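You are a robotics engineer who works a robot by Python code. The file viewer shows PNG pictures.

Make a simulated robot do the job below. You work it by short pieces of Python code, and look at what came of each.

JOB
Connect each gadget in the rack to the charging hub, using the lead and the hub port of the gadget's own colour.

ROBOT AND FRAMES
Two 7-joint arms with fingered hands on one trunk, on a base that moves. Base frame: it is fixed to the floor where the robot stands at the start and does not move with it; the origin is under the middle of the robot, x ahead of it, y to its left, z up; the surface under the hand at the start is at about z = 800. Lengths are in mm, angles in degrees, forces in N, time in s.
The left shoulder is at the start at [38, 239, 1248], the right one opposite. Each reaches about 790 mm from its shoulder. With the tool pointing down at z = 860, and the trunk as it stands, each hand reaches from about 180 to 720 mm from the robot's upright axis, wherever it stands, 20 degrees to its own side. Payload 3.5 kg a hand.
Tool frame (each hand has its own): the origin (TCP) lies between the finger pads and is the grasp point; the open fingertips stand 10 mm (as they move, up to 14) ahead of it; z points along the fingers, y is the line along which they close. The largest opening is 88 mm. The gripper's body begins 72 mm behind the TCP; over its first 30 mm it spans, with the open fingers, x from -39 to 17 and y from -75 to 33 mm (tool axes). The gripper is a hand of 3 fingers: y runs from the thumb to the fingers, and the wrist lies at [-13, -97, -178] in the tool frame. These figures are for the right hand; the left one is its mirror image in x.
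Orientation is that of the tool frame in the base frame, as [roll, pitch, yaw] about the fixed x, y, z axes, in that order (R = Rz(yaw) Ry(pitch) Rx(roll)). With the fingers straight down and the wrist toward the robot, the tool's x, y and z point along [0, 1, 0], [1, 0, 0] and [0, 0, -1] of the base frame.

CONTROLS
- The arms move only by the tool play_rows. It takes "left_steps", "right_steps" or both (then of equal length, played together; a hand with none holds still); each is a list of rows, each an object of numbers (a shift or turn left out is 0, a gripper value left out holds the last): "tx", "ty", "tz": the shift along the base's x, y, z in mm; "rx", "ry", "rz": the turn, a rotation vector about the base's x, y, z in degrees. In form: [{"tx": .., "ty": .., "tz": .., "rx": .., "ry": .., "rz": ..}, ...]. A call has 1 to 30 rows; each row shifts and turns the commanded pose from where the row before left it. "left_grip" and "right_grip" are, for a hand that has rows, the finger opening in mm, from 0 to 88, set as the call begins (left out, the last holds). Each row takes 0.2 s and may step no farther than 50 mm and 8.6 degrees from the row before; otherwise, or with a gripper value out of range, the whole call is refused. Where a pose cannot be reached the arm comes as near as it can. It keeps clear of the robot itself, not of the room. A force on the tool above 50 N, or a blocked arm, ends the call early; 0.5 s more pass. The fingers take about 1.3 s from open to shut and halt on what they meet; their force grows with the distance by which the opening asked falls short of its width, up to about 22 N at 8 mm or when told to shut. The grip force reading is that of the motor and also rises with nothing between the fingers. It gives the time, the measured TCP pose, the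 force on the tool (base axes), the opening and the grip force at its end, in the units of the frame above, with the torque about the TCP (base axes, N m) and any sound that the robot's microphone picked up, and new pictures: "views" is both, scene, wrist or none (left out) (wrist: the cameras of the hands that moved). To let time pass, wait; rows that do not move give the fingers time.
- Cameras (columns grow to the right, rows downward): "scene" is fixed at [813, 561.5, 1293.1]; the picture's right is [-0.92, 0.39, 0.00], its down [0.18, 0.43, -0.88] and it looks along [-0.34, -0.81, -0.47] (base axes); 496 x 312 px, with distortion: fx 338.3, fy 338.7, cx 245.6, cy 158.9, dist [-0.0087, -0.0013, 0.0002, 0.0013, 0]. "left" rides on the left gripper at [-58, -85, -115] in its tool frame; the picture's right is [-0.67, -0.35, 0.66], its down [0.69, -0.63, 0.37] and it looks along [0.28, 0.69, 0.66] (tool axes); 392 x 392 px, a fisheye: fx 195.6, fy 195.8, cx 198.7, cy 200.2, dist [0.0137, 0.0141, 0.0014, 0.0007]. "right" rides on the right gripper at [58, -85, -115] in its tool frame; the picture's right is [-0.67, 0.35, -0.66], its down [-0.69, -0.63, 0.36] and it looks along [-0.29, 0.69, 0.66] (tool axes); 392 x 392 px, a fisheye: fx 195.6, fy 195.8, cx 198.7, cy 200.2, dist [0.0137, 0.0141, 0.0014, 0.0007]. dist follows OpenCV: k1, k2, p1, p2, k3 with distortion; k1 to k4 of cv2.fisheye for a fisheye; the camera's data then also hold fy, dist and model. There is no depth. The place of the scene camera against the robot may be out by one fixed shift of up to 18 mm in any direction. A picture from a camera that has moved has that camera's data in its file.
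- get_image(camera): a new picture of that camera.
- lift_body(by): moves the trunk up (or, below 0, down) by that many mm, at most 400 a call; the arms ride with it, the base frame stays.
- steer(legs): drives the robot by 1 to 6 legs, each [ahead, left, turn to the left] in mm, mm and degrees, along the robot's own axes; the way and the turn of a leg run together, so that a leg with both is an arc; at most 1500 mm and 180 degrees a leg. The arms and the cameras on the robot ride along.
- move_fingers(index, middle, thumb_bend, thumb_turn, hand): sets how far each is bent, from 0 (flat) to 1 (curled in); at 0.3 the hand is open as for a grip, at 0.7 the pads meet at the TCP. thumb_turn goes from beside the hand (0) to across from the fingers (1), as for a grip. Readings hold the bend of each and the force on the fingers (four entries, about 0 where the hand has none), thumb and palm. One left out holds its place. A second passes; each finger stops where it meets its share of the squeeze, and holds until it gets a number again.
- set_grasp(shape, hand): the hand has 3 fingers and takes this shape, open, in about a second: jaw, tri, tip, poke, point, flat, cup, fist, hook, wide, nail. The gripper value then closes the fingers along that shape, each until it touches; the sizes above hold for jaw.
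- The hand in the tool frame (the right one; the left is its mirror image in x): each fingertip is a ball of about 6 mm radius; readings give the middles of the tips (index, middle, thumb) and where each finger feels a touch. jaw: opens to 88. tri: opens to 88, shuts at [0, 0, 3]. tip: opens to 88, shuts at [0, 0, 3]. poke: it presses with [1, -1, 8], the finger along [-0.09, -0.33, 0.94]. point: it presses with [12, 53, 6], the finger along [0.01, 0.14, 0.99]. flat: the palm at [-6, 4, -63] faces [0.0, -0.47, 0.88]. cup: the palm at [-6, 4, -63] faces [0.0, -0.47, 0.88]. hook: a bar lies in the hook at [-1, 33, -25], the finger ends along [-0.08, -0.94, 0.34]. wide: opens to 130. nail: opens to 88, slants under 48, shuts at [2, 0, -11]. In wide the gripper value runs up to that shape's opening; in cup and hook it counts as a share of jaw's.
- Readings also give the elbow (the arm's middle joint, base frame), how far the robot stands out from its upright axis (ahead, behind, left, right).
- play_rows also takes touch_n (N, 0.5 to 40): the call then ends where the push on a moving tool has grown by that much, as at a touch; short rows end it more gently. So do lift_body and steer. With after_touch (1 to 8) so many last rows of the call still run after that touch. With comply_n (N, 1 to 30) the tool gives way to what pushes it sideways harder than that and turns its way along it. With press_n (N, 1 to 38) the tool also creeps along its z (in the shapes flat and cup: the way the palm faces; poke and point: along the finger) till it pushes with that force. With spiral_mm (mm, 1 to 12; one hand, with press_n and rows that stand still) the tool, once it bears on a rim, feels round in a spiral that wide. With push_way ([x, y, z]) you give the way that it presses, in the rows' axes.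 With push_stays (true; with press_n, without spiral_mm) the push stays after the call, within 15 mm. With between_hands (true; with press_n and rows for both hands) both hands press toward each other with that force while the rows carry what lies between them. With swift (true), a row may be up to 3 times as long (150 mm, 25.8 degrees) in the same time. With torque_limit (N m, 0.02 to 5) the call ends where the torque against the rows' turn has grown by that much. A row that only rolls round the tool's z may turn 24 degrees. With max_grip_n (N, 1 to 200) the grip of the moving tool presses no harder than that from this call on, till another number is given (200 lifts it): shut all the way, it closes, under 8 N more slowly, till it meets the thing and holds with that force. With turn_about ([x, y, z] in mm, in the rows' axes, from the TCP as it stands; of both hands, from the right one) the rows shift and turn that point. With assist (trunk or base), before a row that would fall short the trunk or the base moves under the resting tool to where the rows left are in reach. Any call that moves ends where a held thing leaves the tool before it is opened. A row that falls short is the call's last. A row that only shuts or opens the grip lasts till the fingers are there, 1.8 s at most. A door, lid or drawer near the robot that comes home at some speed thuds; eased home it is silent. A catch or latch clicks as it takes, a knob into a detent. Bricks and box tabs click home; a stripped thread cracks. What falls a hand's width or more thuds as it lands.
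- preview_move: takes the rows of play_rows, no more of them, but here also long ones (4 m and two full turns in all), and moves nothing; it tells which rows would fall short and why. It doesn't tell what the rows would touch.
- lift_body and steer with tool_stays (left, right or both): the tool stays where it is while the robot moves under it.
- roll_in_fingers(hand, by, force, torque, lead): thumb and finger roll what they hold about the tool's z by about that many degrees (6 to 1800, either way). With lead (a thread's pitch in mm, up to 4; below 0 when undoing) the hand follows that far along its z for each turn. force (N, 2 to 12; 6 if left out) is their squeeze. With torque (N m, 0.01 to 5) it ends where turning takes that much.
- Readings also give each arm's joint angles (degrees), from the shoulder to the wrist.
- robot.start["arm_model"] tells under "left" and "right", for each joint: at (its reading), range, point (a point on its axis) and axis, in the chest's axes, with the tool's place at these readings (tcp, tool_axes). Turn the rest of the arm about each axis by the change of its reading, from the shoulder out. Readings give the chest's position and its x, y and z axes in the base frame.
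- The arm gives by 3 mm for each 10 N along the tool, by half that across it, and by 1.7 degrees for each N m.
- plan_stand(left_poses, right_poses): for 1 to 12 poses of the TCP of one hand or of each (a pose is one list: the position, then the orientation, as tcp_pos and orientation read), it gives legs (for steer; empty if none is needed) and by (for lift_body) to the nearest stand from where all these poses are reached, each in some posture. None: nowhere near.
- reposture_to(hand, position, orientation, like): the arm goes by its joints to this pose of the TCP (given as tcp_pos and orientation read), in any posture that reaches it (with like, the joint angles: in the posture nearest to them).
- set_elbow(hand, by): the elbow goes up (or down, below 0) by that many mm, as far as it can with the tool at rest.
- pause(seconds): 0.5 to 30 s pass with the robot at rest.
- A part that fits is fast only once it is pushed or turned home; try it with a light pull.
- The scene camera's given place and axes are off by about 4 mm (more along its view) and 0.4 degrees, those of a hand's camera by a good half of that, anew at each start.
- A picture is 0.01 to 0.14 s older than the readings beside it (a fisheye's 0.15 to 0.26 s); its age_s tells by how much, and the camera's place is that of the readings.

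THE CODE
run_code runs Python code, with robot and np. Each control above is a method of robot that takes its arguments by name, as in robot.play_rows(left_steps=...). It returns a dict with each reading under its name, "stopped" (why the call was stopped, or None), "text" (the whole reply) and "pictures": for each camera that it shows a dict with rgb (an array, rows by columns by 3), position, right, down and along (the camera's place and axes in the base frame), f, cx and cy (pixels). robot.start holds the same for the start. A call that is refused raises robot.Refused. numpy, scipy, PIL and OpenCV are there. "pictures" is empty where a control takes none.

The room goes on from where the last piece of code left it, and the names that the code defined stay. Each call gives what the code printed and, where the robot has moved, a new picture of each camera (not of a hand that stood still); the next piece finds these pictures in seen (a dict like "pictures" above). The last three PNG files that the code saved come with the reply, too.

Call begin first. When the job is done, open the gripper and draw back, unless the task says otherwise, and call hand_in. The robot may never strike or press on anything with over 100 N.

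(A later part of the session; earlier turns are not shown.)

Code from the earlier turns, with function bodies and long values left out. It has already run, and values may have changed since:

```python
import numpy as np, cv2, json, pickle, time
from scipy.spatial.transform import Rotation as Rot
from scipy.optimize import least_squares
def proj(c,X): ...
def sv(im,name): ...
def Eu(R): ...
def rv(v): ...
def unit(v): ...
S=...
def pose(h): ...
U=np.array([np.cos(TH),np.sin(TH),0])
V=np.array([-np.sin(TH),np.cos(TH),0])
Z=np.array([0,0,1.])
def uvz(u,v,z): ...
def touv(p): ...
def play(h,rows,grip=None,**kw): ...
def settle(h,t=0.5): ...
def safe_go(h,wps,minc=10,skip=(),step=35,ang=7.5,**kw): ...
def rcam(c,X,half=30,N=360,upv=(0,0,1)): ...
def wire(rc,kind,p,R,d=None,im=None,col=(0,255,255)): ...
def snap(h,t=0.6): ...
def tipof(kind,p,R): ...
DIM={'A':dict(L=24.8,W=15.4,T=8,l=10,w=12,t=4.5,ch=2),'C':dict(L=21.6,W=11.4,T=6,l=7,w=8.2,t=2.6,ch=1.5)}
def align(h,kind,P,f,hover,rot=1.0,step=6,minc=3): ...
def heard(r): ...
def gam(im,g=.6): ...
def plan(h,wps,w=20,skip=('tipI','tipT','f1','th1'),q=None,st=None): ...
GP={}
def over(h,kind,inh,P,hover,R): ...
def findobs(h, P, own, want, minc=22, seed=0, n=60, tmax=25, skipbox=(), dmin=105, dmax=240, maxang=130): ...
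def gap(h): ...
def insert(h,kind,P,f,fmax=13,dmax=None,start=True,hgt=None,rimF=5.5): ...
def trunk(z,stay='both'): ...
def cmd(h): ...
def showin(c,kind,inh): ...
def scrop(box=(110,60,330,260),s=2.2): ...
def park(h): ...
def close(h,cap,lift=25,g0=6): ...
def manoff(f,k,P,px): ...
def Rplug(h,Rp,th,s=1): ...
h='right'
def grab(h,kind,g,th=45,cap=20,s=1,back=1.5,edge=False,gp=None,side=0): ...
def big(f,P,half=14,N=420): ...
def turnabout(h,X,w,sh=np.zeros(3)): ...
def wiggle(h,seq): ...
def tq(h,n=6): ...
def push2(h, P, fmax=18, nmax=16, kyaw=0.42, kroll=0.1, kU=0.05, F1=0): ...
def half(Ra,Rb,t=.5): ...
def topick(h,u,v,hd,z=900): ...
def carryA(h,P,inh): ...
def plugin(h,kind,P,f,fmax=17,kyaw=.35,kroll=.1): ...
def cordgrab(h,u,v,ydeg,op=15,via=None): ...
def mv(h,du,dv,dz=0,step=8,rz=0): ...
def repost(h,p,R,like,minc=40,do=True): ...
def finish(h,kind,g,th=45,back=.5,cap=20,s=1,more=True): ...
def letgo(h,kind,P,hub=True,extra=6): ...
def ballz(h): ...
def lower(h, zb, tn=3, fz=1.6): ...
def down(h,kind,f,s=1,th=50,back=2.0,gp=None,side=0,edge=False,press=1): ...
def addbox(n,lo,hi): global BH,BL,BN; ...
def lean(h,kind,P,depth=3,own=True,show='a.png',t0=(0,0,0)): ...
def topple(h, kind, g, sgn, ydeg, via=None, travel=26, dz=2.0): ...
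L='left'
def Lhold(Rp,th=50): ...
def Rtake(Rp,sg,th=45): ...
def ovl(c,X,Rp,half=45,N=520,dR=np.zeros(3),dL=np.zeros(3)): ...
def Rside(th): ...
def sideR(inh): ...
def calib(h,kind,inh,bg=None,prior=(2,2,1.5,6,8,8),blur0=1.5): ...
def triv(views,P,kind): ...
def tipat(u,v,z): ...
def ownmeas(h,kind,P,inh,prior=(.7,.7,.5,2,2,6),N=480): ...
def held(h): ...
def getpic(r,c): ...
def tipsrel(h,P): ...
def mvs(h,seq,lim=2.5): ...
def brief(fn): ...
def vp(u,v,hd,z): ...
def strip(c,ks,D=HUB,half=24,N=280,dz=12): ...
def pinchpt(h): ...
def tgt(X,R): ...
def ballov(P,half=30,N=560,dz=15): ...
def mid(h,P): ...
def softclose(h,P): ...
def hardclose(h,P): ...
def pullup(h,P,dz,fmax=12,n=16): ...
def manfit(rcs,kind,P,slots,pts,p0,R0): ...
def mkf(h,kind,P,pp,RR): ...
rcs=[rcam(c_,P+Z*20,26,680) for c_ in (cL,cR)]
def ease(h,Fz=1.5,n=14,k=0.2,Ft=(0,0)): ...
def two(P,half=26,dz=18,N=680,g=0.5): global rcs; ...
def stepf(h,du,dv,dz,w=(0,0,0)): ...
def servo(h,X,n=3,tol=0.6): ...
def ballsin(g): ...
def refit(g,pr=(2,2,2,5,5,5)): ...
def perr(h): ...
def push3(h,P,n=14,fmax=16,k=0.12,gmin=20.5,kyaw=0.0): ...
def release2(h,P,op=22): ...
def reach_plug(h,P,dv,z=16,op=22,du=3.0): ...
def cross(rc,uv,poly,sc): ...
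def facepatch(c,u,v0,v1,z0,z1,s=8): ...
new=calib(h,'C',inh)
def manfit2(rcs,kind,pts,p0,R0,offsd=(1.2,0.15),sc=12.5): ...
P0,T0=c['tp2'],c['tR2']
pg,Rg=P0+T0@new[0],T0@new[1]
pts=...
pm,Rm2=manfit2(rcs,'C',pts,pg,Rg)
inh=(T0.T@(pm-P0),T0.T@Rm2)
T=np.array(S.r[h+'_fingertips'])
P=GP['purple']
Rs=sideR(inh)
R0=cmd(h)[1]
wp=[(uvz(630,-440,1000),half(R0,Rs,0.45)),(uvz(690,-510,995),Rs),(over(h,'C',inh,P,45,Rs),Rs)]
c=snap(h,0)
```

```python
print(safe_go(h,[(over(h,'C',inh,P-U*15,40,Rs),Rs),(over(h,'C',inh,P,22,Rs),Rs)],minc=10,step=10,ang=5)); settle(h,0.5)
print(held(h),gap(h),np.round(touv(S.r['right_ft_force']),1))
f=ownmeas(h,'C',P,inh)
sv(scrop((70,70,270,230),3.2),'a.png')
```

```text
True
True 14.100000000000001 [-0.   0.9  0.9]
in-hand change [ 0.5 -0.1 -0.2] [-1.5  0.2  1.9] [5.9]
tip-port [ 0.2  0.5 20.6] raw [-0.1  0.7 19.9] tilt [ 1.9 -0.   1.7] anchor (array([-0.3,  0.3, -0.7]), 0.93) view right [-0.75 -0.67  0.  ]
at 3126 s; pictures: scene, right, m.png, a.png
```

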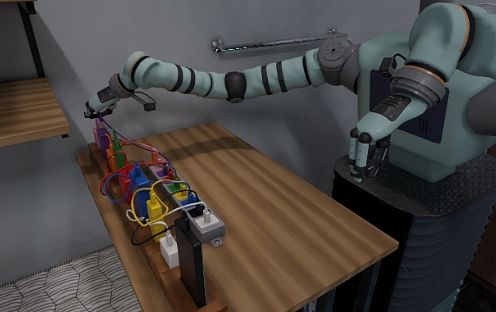

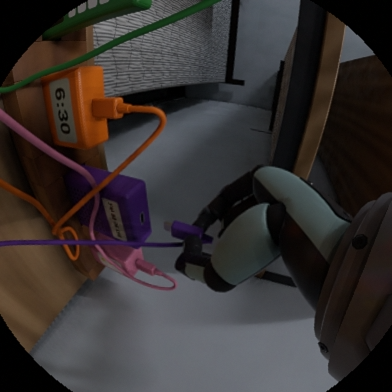

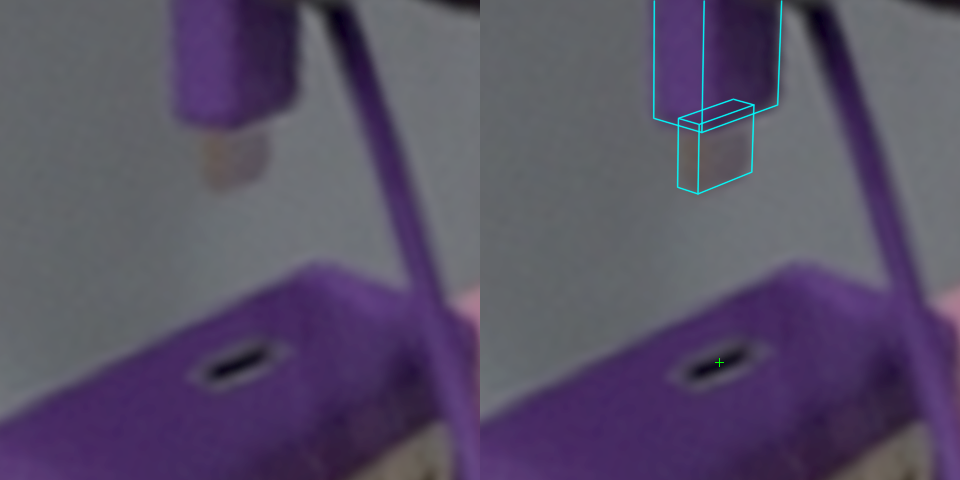

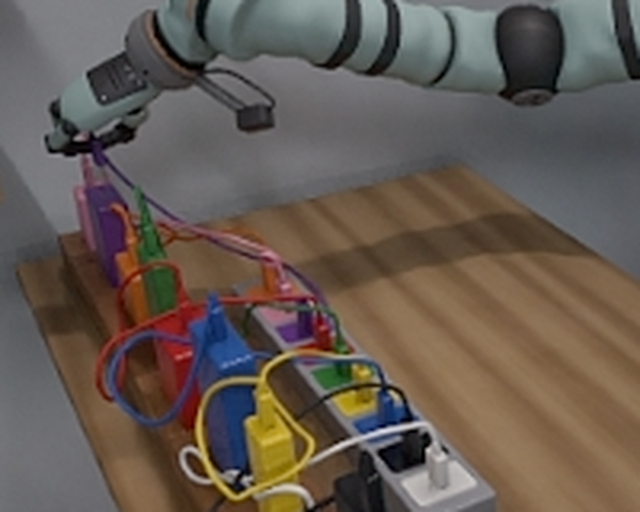

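```python
print(align(h,'C',P,f,5.0,rot=0.3,step=4))
fs=[ownmeas(h,'C',P,f['inh']) for i in range(2)]
f=fs[-1]
c=snap(h,0); rc=rcam(c,P+Z*8,14,700); sv(gam(rc['rgb'],0.55),'b.png'); print(proj(rc,P))
```

```text
True
in-hand change [-0.  -0.3 -0.2] [-0.9  0.6 -2.6] [10.]
tip-port [-1.3 -0.6  6.1] raw [-0.6 -0.6  7. ] tilt [-1.1  0.8  2. ] anchor (array([0.6, 0.1, 0.8]), 0.9) view right [-0.75 -0.66  0.  ]
in-hand change [-0.  -0.3 -0.2] [-1.   0.7 -3. ] [10.2]
tip-port [-1.4 -0.9  6.3] raw [-0.6 -0.6  6.9] tilt [-1.4  0.9  2.1] anchor (array([0.7, 0.2, 0.7]), 0.87) view right [-0.75 -0.66  0.  ]
[349.5  531.92]
at 3129 s; pictures: scene, right, m.png, b.png
```

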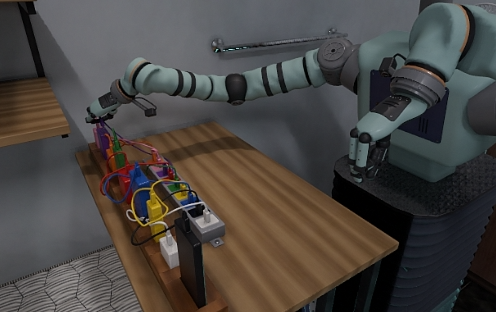

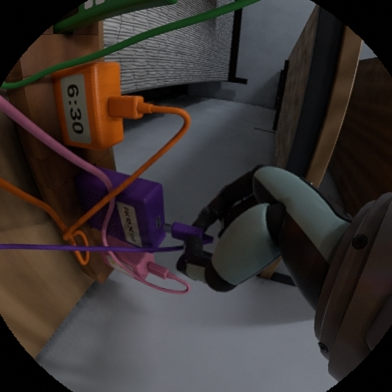

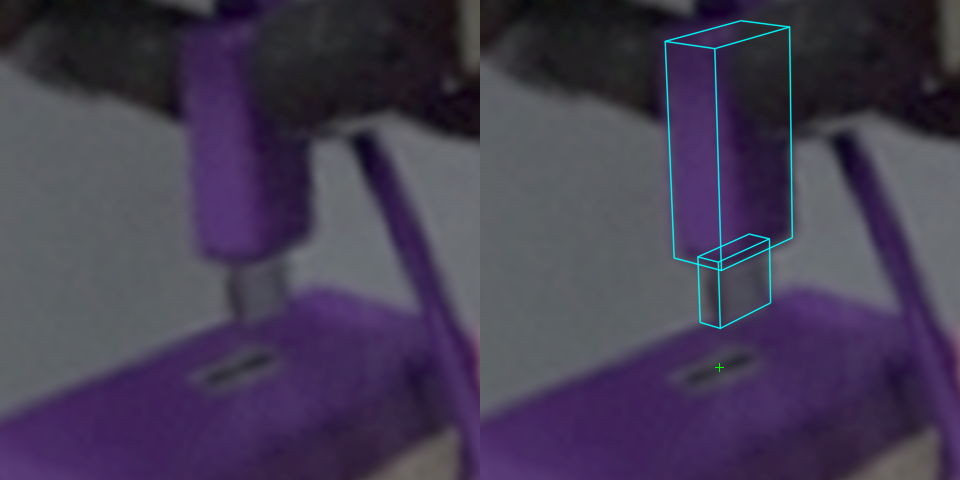

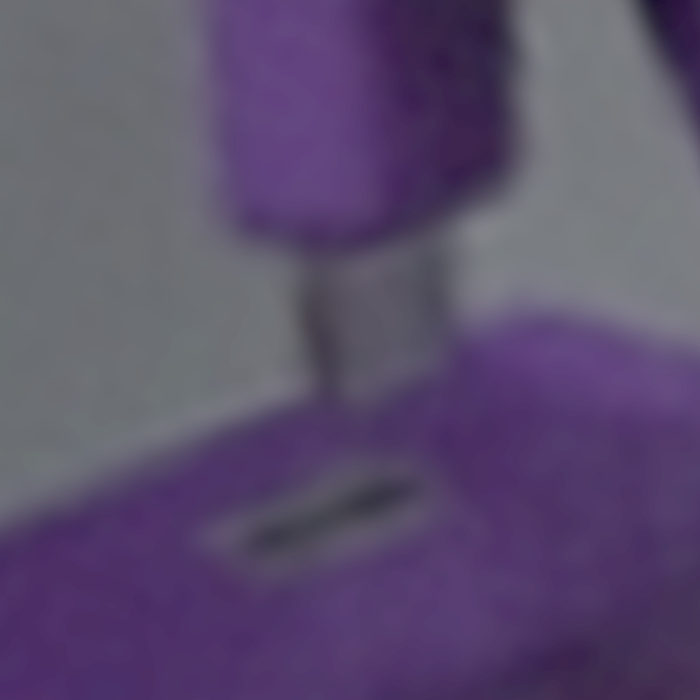

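```python
stepf(h,1.4,0.9,-2); stepf(h,0,0,-2)
f=ownmeas(h,'C',P,f['inh'])
c=snap(h,0); rc=rcam(c,P+Z*6,12,700); sv(gam(rc['rgb'],0.55),'b.png'); print(proj(rc,P))
```

```text
(1.4, 0.9, -2) [ 0.5 -0.6 -0.3] [ 0.6 -0.6 28.5] 14.2 
(0, 0, -2) [ 0.1  0.4 -0.1] [ 0.5  1.  25.4] 14.2 
in-hand change [-0.1 -0.  -0. ] [-1.2 -0.   0.1] [10.]
tip-port [0.1 0.6 2.1] raw [-0.   0.8  1.6] tilt [-1.5  0.9  3.3] anchor (array([-0.2,  0.1, -0.5]), 0.82) view right [-0.76 -0.65  0.  ]
[349.5  511.58]
at 3132 s; pictures: scene, right, m.png, b.png
```

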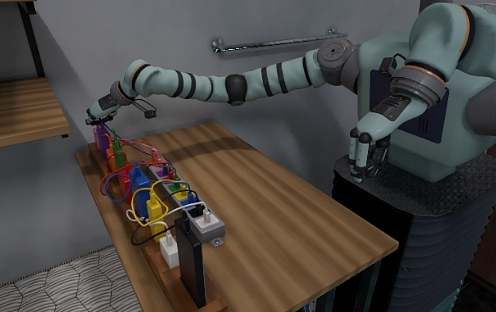

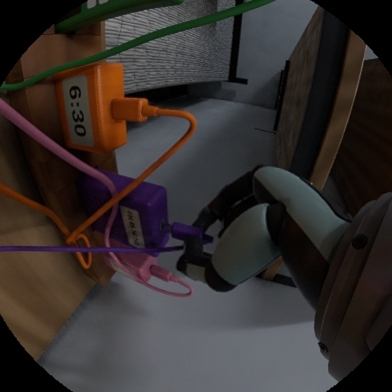

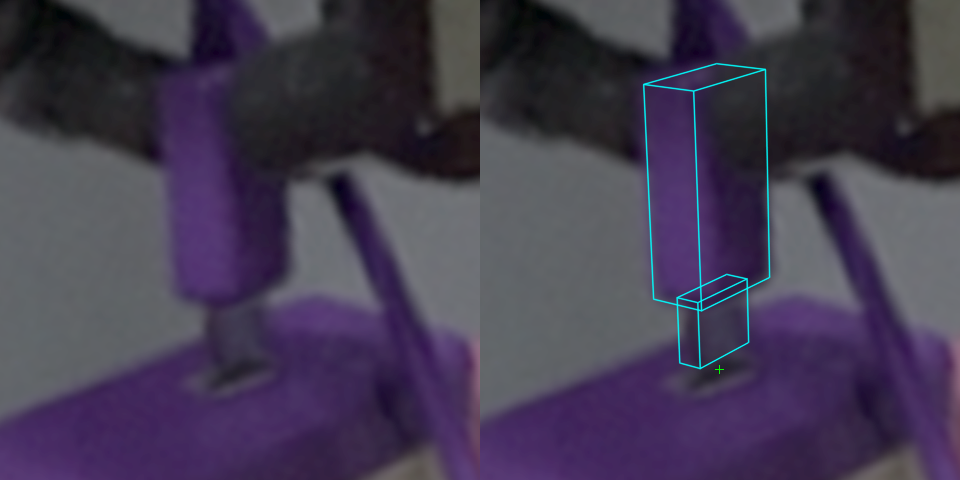

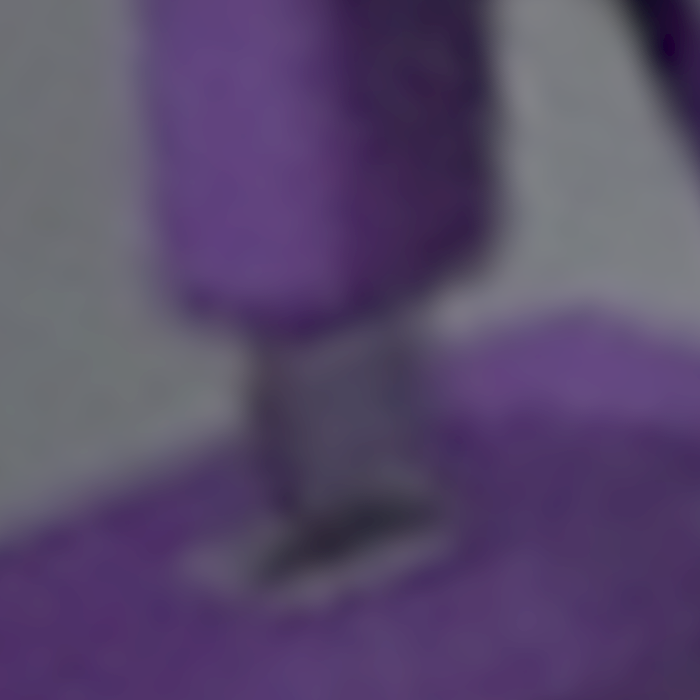

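```python
stepf(h,0.4,0.1,-1)
for i in range(8):
    r=stepf(h,0,0,-1)
    if touv(r[h+'_ft_force'])[2]>4.0: break
def own(P,half=18,dz=12,N=700):
    c=snap(h,0.5); rc=rcam(c,P+Z*dz,half,N); sv(gam(rc['rgb'],0.55),'b.png')
    print(tipsrel(h,P),round(gap(h),1),S.r[h+'_finger forces'],np.round(touv(S.r[h+'_ft_force']),1),proj(rc,P).round())
own(P)
```

```text
(0.4, 0.1, -1) [0.8 0.3 1.1] [ 1.9  0.2 25.5] 14.2 
(0, 0, -1) [-0.3  0.6  1.3] [ 1.8  1.  23.4] 14.2 
(0, 0, -1) [-0.2 -0.3  0.7] [ 3.4  0.5 23.6] 14.2 
(0, 0, -1) [-0.6 -0.2  1.1] [ 1.5  1.6 23.6] 15.0 
(0, 0, -1) [ 0.7 -0.6  2.4] [ 1.6  2.  22.6] 15.0 
(0, 0, -1) [ 0.5 -1.2  3.4] [ 2.2  1.5 22.4] 14.0 
(0, 0, -1) [ 0.9 -1.3  4.7] [ 2.6  1.8 22.4] 14.0 
[array([ 9.5,  3.1, 20.8]), array([-4.3,  0.6, 23.9])] 14.0 [18.2, 0.0, 0.1, 0.0, 18.0, 0.0] [ 0.6 -1.   4.8] [350. 568.]
at 3139 s; pictures: scene, right, b.png
```

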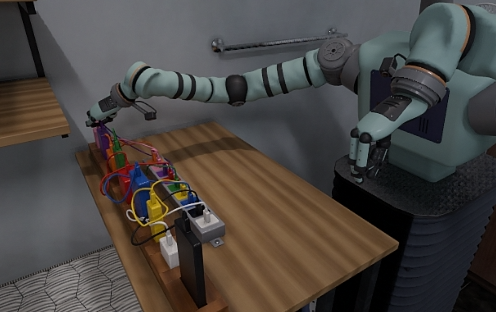

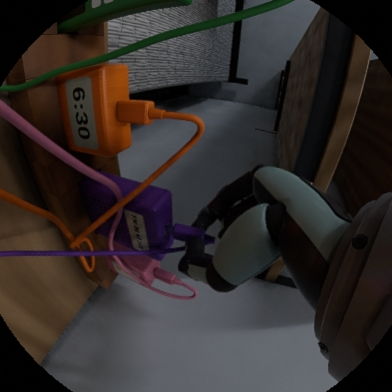

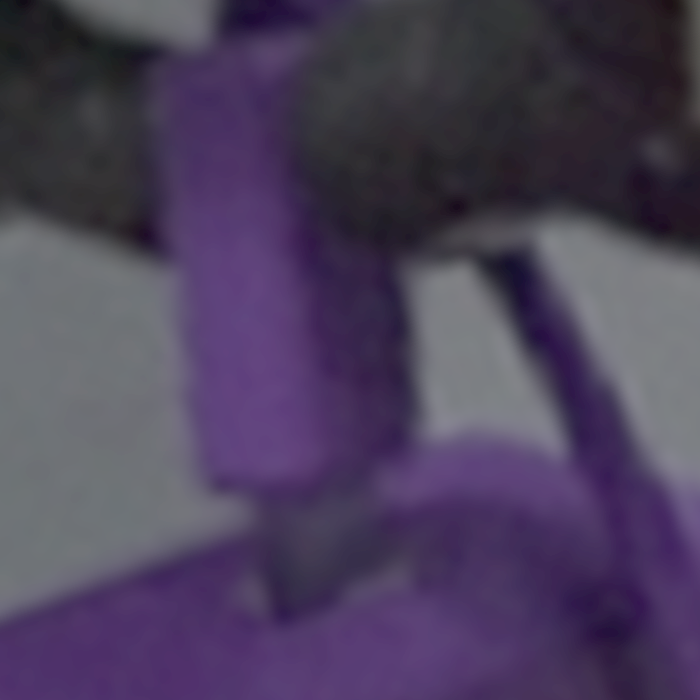

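```python
stepf(h,-0.9,-0.9,0); stepf(h,-0.8,-0.9,0); stepf(h,0,0,-1)
own(P)
```

```text
(-0.9, -0.9, 0) [ 0.8 -0.2  4.7] [ 2.1  0.1 21.8] 14.0 
(-0.8, -0.9, 0) [1.1 0.4 4.1] [-0.3  0.1 21.4] 14.0 
(0, 0, -1) [ 1.2 -0.2  7.2] [ 0.7 -0.6 21.6] 15.1 
[array([ 8.2,  0.8, 19.8]), array([-6.7, -2. , 23.5])] 15.1 [18.5, 0.0, 0.0, 0.0, 18.4, 0.0] [ 0.7 -0.1  5.2] [349. 568.]
at 3142 s; pictures: scene, b.png
```

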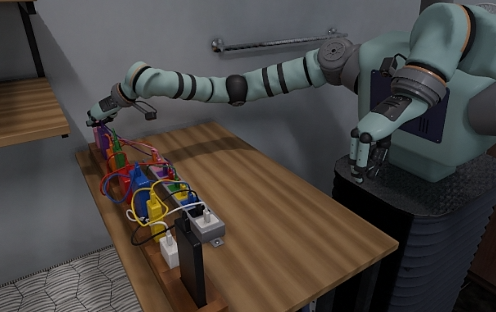

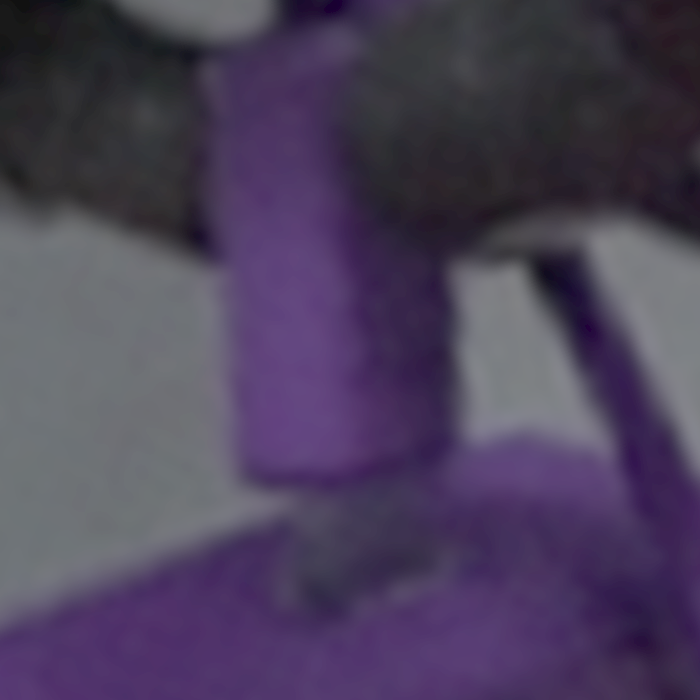

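```python
turnabout(h,P+Z*8,-V*3.5-Z*2.5)
settle(h,0.5); print(np.round(touv(S.r[h+'_ft_force']),1),tipsrel(h,P))
S.fw=-V; S.sg=1; S.F0=np.zeros(3); S.hgt=-6
ok=push2(h,P,fmax=9.5,nmax=3,kyaw=0.3,kroll=0.3,kU=0.03,F1=6)
own(P)
```

```text
[ 0.8 -0.3  6.4] [array([ 7. , -0.2, 20.5]), array([-8.1, -2.3, 23.3])]
1:8(1,-0)T20,w15 2:8(0,-1)T-40,w15 3:9(0,-1)T0,w14
[array([ 7.3, -0.7, 19.4]), array([-7.4, -1.9, 22.4])] 14.4 [19.2, 0.0, 0.0, 0.1, 18.4, 0.1] [ 0.7 -1.3  9.9] [349. 573.]
at 3146 s; pictures: scene, right, b.png
```

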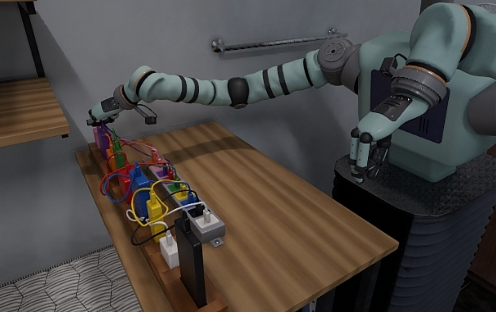

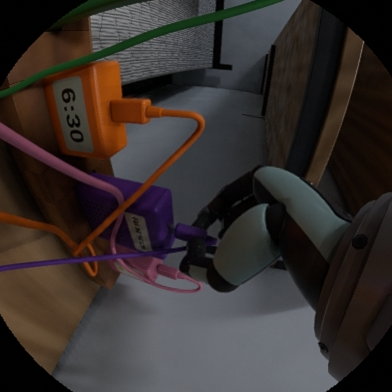

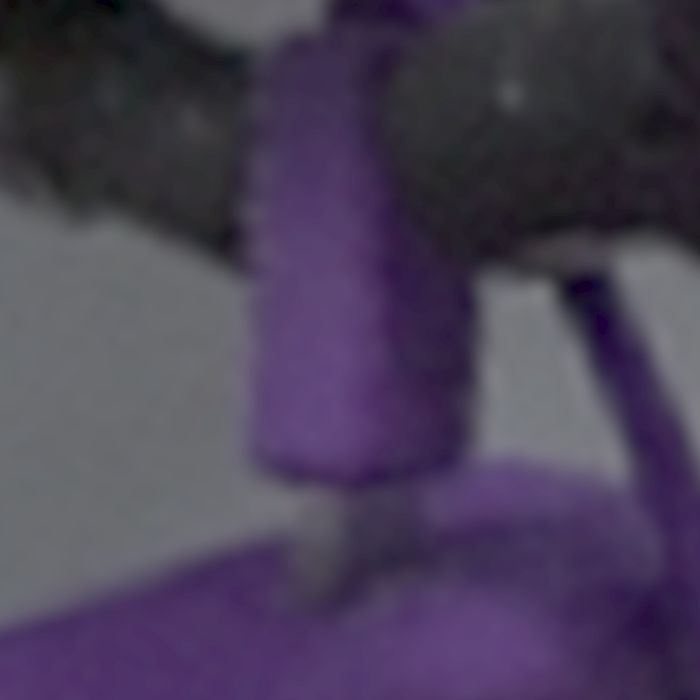

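```python
ease(h,0.8)
mv(h,0,0,3.5,step=2); settle(h,0.5)
pc,Rc_=cmd(h)
tipw=lambda: tipof('C',pose(h)[0]+pose(h)[1]@inh[0],pose(h)[1]@inh[1])
w_=Rot.from_matrix(Rs@Rc_.T).as_rotvec(degrees=True); print(touv(w_))
turnabout(h,P+Z*4,w_+(-V*1.5-Z*2.0))
f=ownmeas(h,'C',P,inh)
own(P,half=16,dz=12)
```

```text
10.0(0.8,-1.5)w14 7.0(0.9,-1.3)w14 6.3(1.1,0.1)w14 3.6(-0.2,0.6)w14 3.0(1.5,0.5)w14 3.1(0.8,0.2)w15 1.4(0.4,-0.1)w15
[0.24 4.67 3.93]
in-hand change [-0.4 -0.7 -0.2] [-0.3  0.4 -0.4] [10.3]
tip-port [ 0.7 -1.5  0.9] raw [ 0.1 -2.   0.9] tilt [-0.6 -0.9 -1.8] anchor (array([-0.6, -0.5,  0. ]), 0.82) view right [-0.77 -0.64  0.  ]
[array([ 7.8, -1.9, 23.2]), array([-6.8, -3.9, 26. ])] 14.7 [10.8, 0.0, 0.0, 0.0, 10.6, 0.0] [0.1 0.3 0. ] [349. 595.]
at 3158 s; pictures: scene, right, m.png, b.png
```

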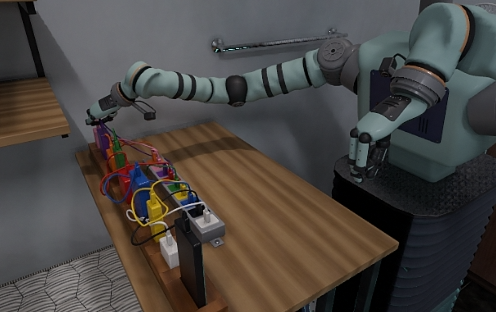

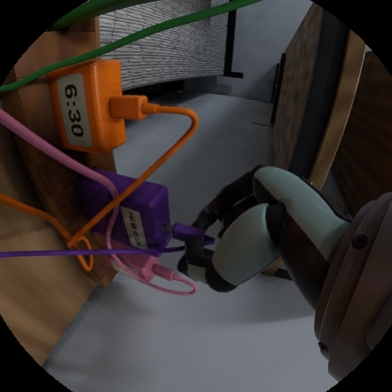

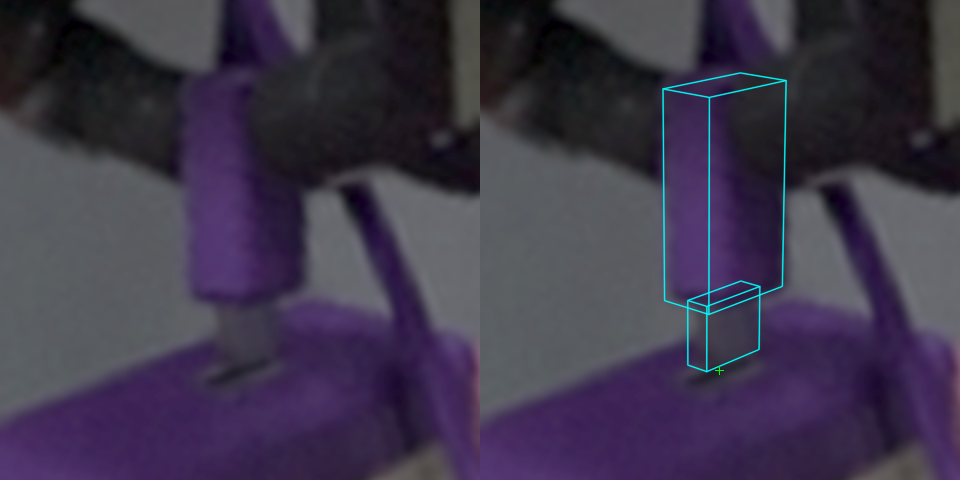

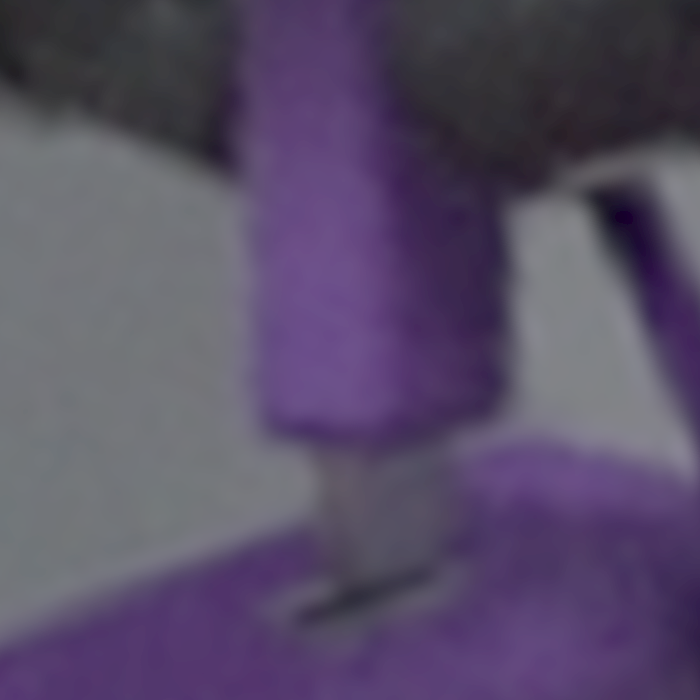

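```python
mv(h,0,0,4,step=2)
S.el=(.08,.33)
for want in [(-.2,.96,.2),(-.9,.4,.15)]:
    out=findobs(L,P,None,unit(np.array(want)),minc=25,skipbox=('purpleG',),dmin=230,dmax=390,tmax=15,n=80)
    print(want,len(out))
    for o in out[:8]:
        print(round(o[0]),touv(o[1]).round(),o[4],round(o[5]),touv(o[6]).round(2))
```

```text
(-0.2, 0.96, 0.2) 44
129 [ 554. -344.  941.] (58.9, 'tipT', 'o:fore0.50') 348 [-0.42  0.89  0.18]
131 [ 592. -315. 1005.] (55.3, 'tipI', 'o:fore0.25') 372 [-0.27  0.91  0.32]
132 [ 579. -320.  971.] (65.9, 'tipT', 'o:fore0.25') 371 [-0.34  0.9   0.28]
132 [ 616. -333.  959.] (61.7, 'tipT', 'o:fore0.25') 361 [-0.33  0.89  0.3 ]
134 [ 579. -314.  922.] (55.6, 'f3', 'hub') 371 [-0.44  0.85  0.28]
135 [ 747. -291. 1073.] (54.1, 'f3', 'o:wrist') 337 [-0.37  0.91  0.2 ]
135 [ 560. -342.  940.] (62.1, 'tipT', 'o:fore0.50') 365 [-0.46  0.85  0.24]
135 [ 587. -321.  967.] (68.8, 'tipT', 'o:fore0.25') 376 [-0.35  0.92  0.2 ]
(-0.9, 0.4, 0.15) 80
115 [ 681. -312.  991.] (49.1, 'cam', 'o:fore0.50') 319 [-0.74  0.65  0.18]
116 [ 670. -341.  965.] (43.6, 'tipI', 'o:cam') 329 [-0.74  0.64  0.19]
116 [ 647. -297.  973.] (43.6, 'cam', 'o:fore0.50') 339 [-0.79  0.59  0.18]
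116 [ 576. -334.  861.] (40.0, 'f1', 'hub') 346 [-0.76  0.61  0.2 ]
116 [ 577. -327.  878.] (54.9, 'tipI', 'hub') 363 [-0.76  0.61  0.21]
116 [ 581. -382.  875.] (38.0, 'cam', 'o:fore0.50') 338 [-0.79  0.58  0.2 ]
117 [ 651. -326.  966.] (41.7, 'cam', 'o:fore0.50') 342 [-0.76  0.6   0.25]
118 [ 586. -385.  883.] (56.3, 'tipI', 'hub') 354 [-0.79  0.6   0.14]
at 3158 s; pictures: scene, right
```

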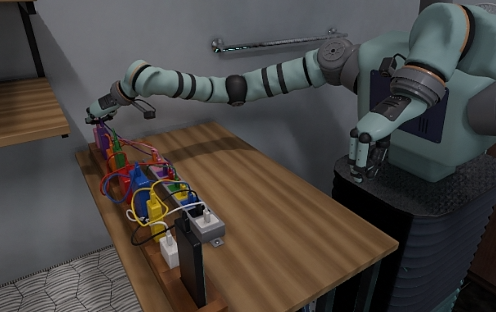

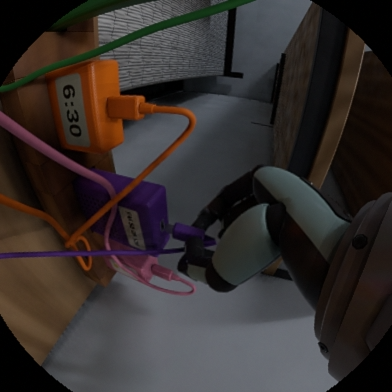

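```python
Xt=pinchpt(h)-Z*23+U*(-1.6)+V*1.6
turnabout(h,Xt,-U*4-V*3.5)
stepf(h,0.5,0.7,-2.5)
own(P,half=17,dz=13)
```

```text
(0.5, 0.7, -2.5) [-0.  -0.2  0.2] [ 0.9 -0.3 26.3] 14.7 
[array([ 8.4,  0.6, 25.3]), array([-6.4, -1.2, 27.3])] 14.7 [11.0, 0.1, 0.0, 0.1, 10.7, 0.0] [-0.4 -0.   0.9] [349. 607.]
at 3161 s; pictures: scene, right, b.png
```

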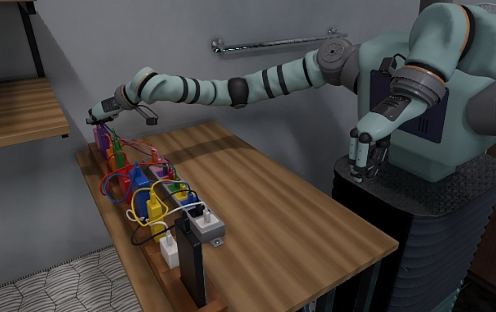

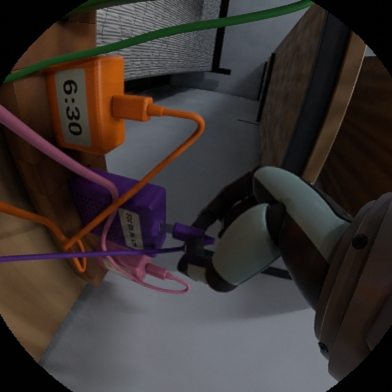

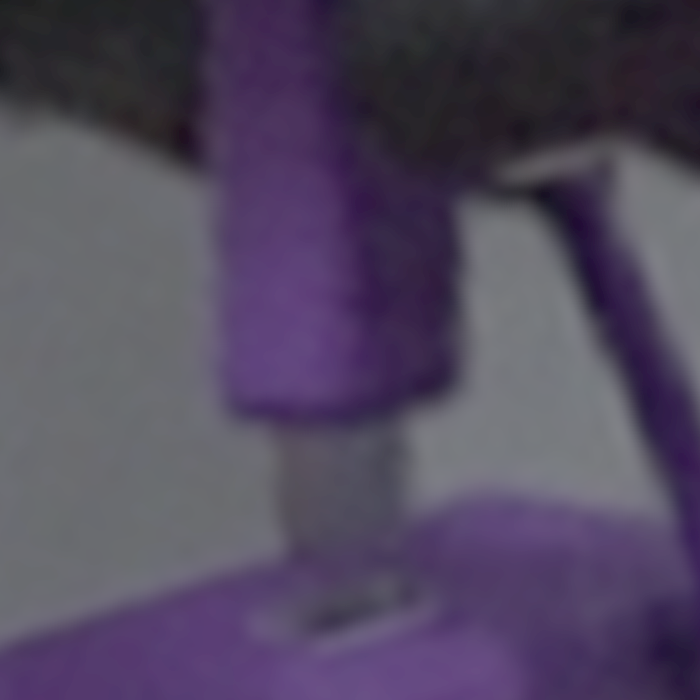

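```python
f['e']=np.array([0,0,2.2])
S.fw=-V; S.sg=1
ok=insert(h,'C',P,f,fmax=3.9,ku=0)
own(P,half=17,dz=13)
ok=push2(h,P,fmax=12.5,nmax=8,kyaw=0.3,kroll=0.25,kU=0.04)
print(ok)
c=snap(h,0.5); rc=rcam(c,P+Z*13,17,700); sv(gam(rc['rgb'],0.55),'a.png'); print(tipsrel(h,P))
```

```text
1.5:0(-1,-0)g11,w15 0.5:0(-1,-2)g11,w15 -0.5:-0(-1,-0)g11,w15 -1.5:0(-1,-2)g11,w15 -2.5:2(-1,-2)g11,w15 -3.5:4(-1,-0)g18,w15 -4.5:5(-2,-2)g19,w15
[array([ 7.1,  2. , 20.3]), array([-7.7,  1. , 22.8])] 14.6 [19.0, 0.0, 0.1, 0.0, 19.0, 0.0] [-0.   0.5  4. ] [350. 610.]
1:6(-1,-1)T0,w15 2:8(-1,-2)T0,w15 3:9(-1,-2)T10,w15 4:10(-1,-3)T40,w14 5:13(-0,-3)T10,w14
False
[array([ 5.8,  0.1, 18.8]), array([-8.4, -1.3, 22. ])]
at 3172 s; pictures: scene, right, b.png, a.png
```

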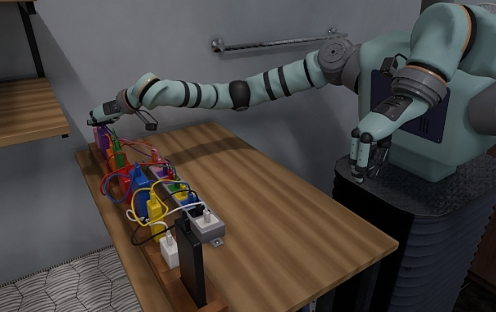

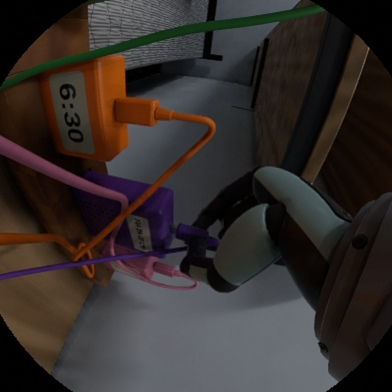

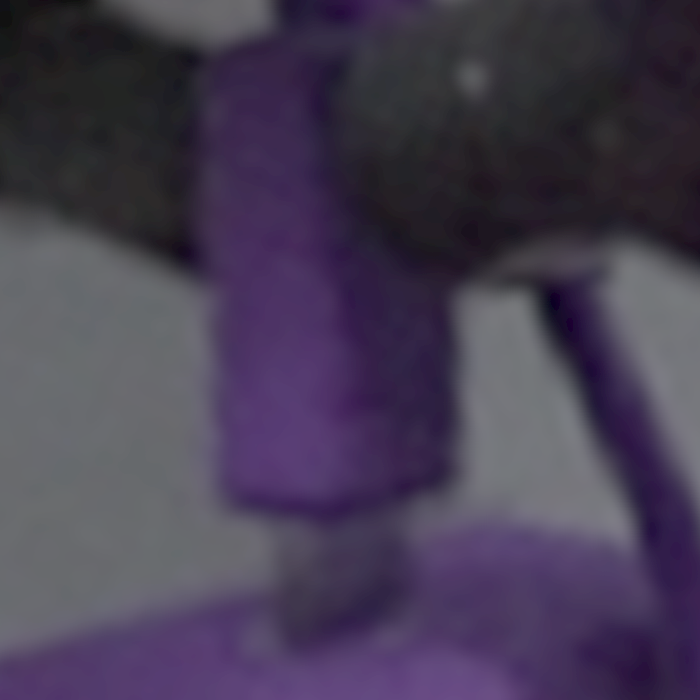

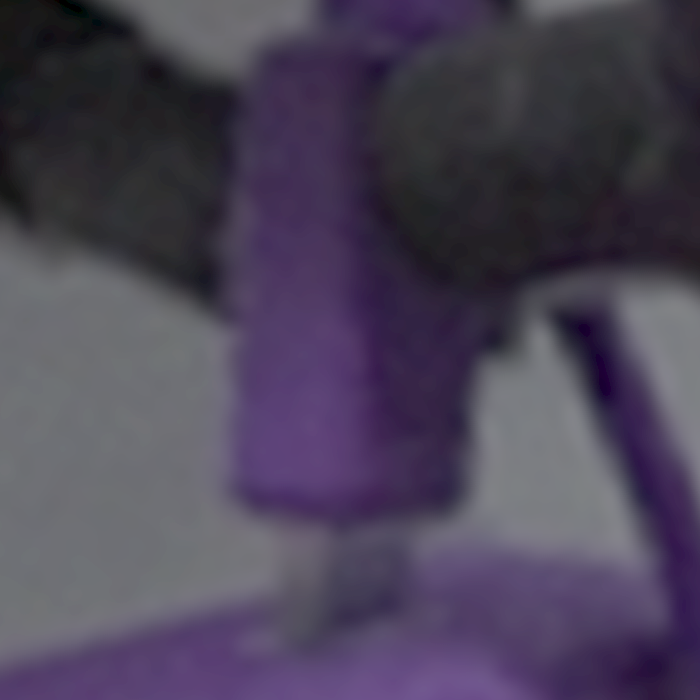

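```python
S.F0=np.zeros(3)
def liftoff(h):
    for i in range(14):
        settle(h,0.5); F=touv(S.r[h+'_ft_force'])
        if F[2]<1.0: break
        mv(h,0,0,float(np.clip(F[2]*0.3,0.8,2.5)))
    mv(h,0,0,3.2,step=2)
liftoff(h)
turnabout(h,P+Z*3,V*2.0+Z*2.4)
own(P,half=17,dz=13)
import shutil; shutil.copy('b.png','a.png')
stepf(h,1.3,-1.55,0)
own(P,half=17,dz=13)
```

```text
SHORT right 5.0 0.4
[array([ 8.5,  0. , 24.2]), array([-6.4, -2. , 26. ])] 14.8 [9.6, 0.0, 0.0, 0.0, 9.6, 0.1] [ 0.3  0.5 -0.6] [350. 609.]
(1.3, -1.55, 0) [-0.3  0.1 -0.1] [ 1.6 -2.4 23. ] 15.0 
[array([ 9.2, -1.6, 21.8]), array([-6. , -3.3, 24.1])] 15.0 [9.6, 0.0, 0.0, 0.1, 9.6, 0.0] [-0.4 -0.1 -0.9] [349. 609.]
at 3180 s; pictures: scene, right, a.png, b.png
```

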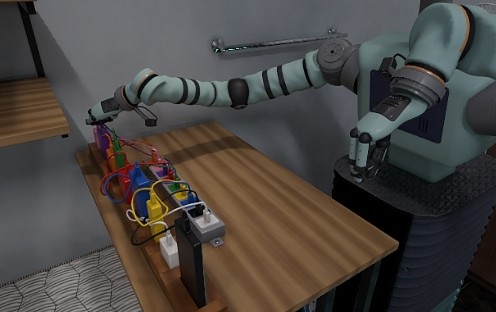

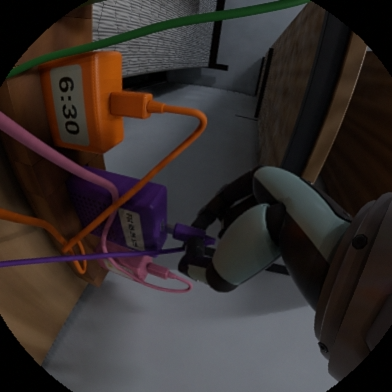

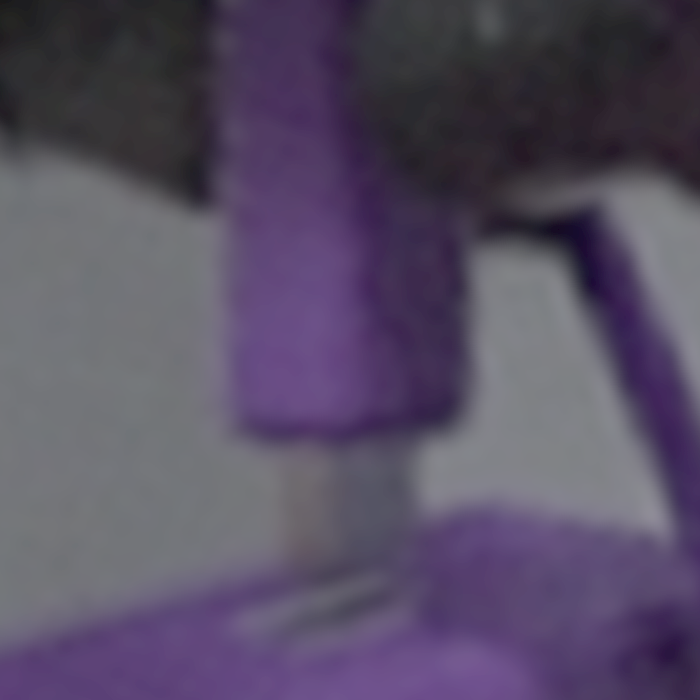

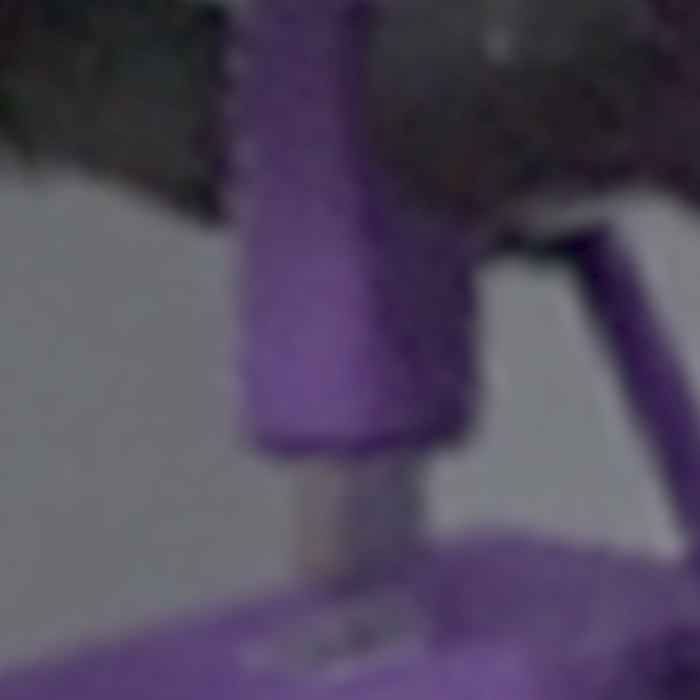

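```python
stepf(h,0.7,0.3,0)
def probe(h,P,F1=6.5,n=11):
    log=[]
    for i in range(n):
        r=play(h,[dict(tz=-1.0),{},{}]); F=touv(r[h+'_ft_force'])
        log.append('%.1f(%.1f,%.1f)z%.0f%s'%(F[2],F[0],F[1],mid(h,P)[2],heard(r) or ''))
        if F[2]>F1: break
    print(' '.join(log))
probe(h,P)
own(P,half=17,dz=13)
```

```text
(0.7, 0.3, 0) [-0.2  0.8  0.4] [ 1.6 -2.4 23. ] 15.0 
-0.1(-0.0,-0.1)z23 0.4(0.3,-0.2)z23 1.1(0.0,-0.4)z22 1.5(0.5,0.0)z21 1.9(-0.1,-0.4)z22 4.3(-1.0,-0.8)z21 5.3(0.5,-1.1)z21 6.3(0.4,-1.2)z20 6.9(0.6,-1.1)z20
[array([ 9.8, -0.2, 18.5]), array([-6.6, -1.5, 20.9])] 16.1 [18.9, 0.0, 0.1, 0.0, 18.6, 0.0] [ 1.7 -1.2  7.8] [350. 611.]
at 3188 s; pictures: scene, right, b.png
```

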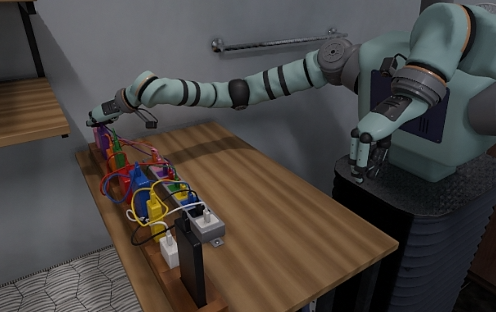

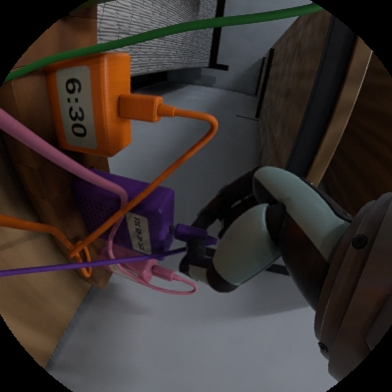

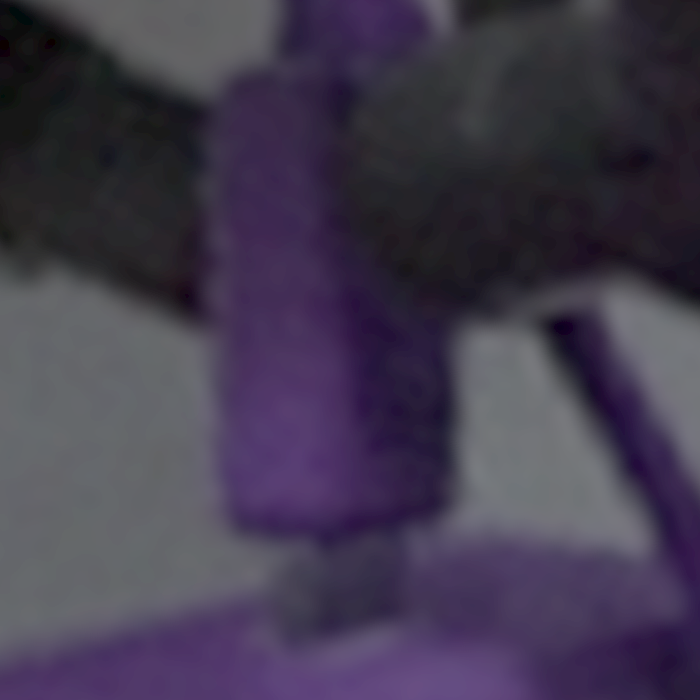

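```python
turnabout(h,P-Z*2,-V*1.5-U*1.2-Z*1.5)
settle(h,0.5); print(np.round(touv(S.r[h+'_ft_force']),1),tipsrel(h,P))
ok=push2(h,P,fmax=13,nmax=8,kyaw=0.3,kroll=0.2,kU=0.0,F1=7)
print(ok)
own(P,half=17,dz=13)
```

```text
[ 1.3 -1.5  6.3] [array([ 9.4, -0.2, 18.5]), array([-7. , -1.1, 20.6])]
1:6(0,-1)T-10,w16 2:10(1,-2)T-20,w15 3:10(-0,-1)T20,w15 4:11(0,-2)T-30,w15 5:12(2,-2)T-50,w15 6:9(0,0)T20,w15 heard: snap 7:10(-0,-0)T-20,w15
True
[array([ 8.4,  0.5, 12.6]), array([-7. , -0. , 15.6])] 14.8 [19.4, 0.0, 0.0, 0.1, 19.8, 0.0] [-0.5  0.3  8.9] [349. 615.]
at 3194 s; pictures: scene, right, b.png
```

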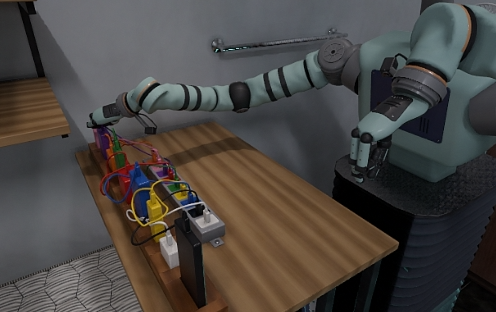

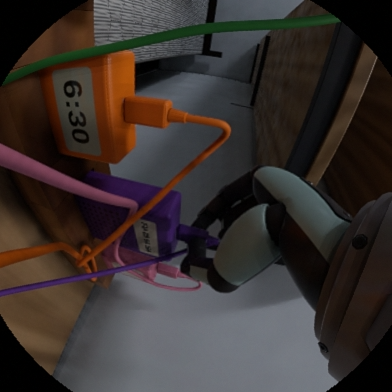

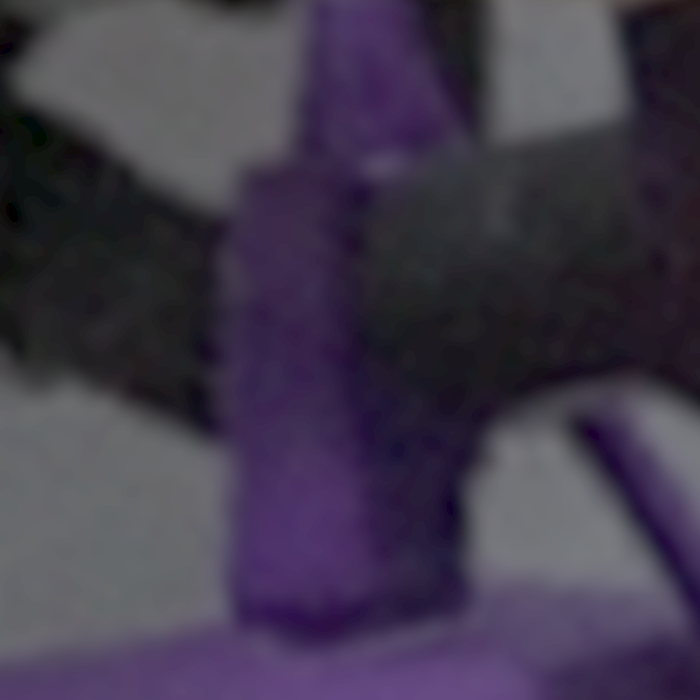

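```python
ease(h,1.2)
play(h,[{}]*4,grip=14); print(tipsrel(h,P),S.r[h+'_finger forces'])
mvs(h,[(0,9,10),(0,8,13),(-15,0,12),(-25,0,10)])
c=snap(h); rc=rcam(c,P+Z*15,30,700); sv(gam(rc['rgb'],0.55),'b.png'); sv(scrop((70,70,270,230),3.2),'a.png')
```

```text
10.3(-0.2,0.2)w15 8.9(-0.3,0.2)w15 6.4(0.4,-0.4)w15 3.7(-0.0,0.9)w15 2.3(1.1,1.3)w16 2.7(1.9,-1.3)w17 -0.6(-0.8,1.2)w14 1.7(0.4,1.0)w16 1.2(-0.1,-0.1)w16
[array([17.4, -1.5, 13.5]), array([-9.4, -0.4, 10.7])] [0.1, 0.1, 0.0, 0.0, 0.0, 0.1]
(0, 9, 10) [ 770. -524.  931.] [ 0.8 -0.4 -1. ] None [0.0, 0.1, 0.0, 0.1, 0.1, 0.0]
(0, 8, 13) [ 769. -517.  944.] [ 0.  -0.1  0.3] None [0.0, 0.0, 0.0, 0.0, 0.0, 0.1]
(-15, 0, 12) [ 754. -516.  956.] [ 0.8  0.  -1.1] None [0.0, 0.1, 0.0, 0.1, 0.0, 0.0]
(-25, 0, 10) [ 728. -516.  966.] [ 0.4 -0.5 -0.3] None [0.1, 0.0, 0.1, 0.1, 0.0, 0.0]
at 3210 s; pictures: scene, right, b.png, a.png
```

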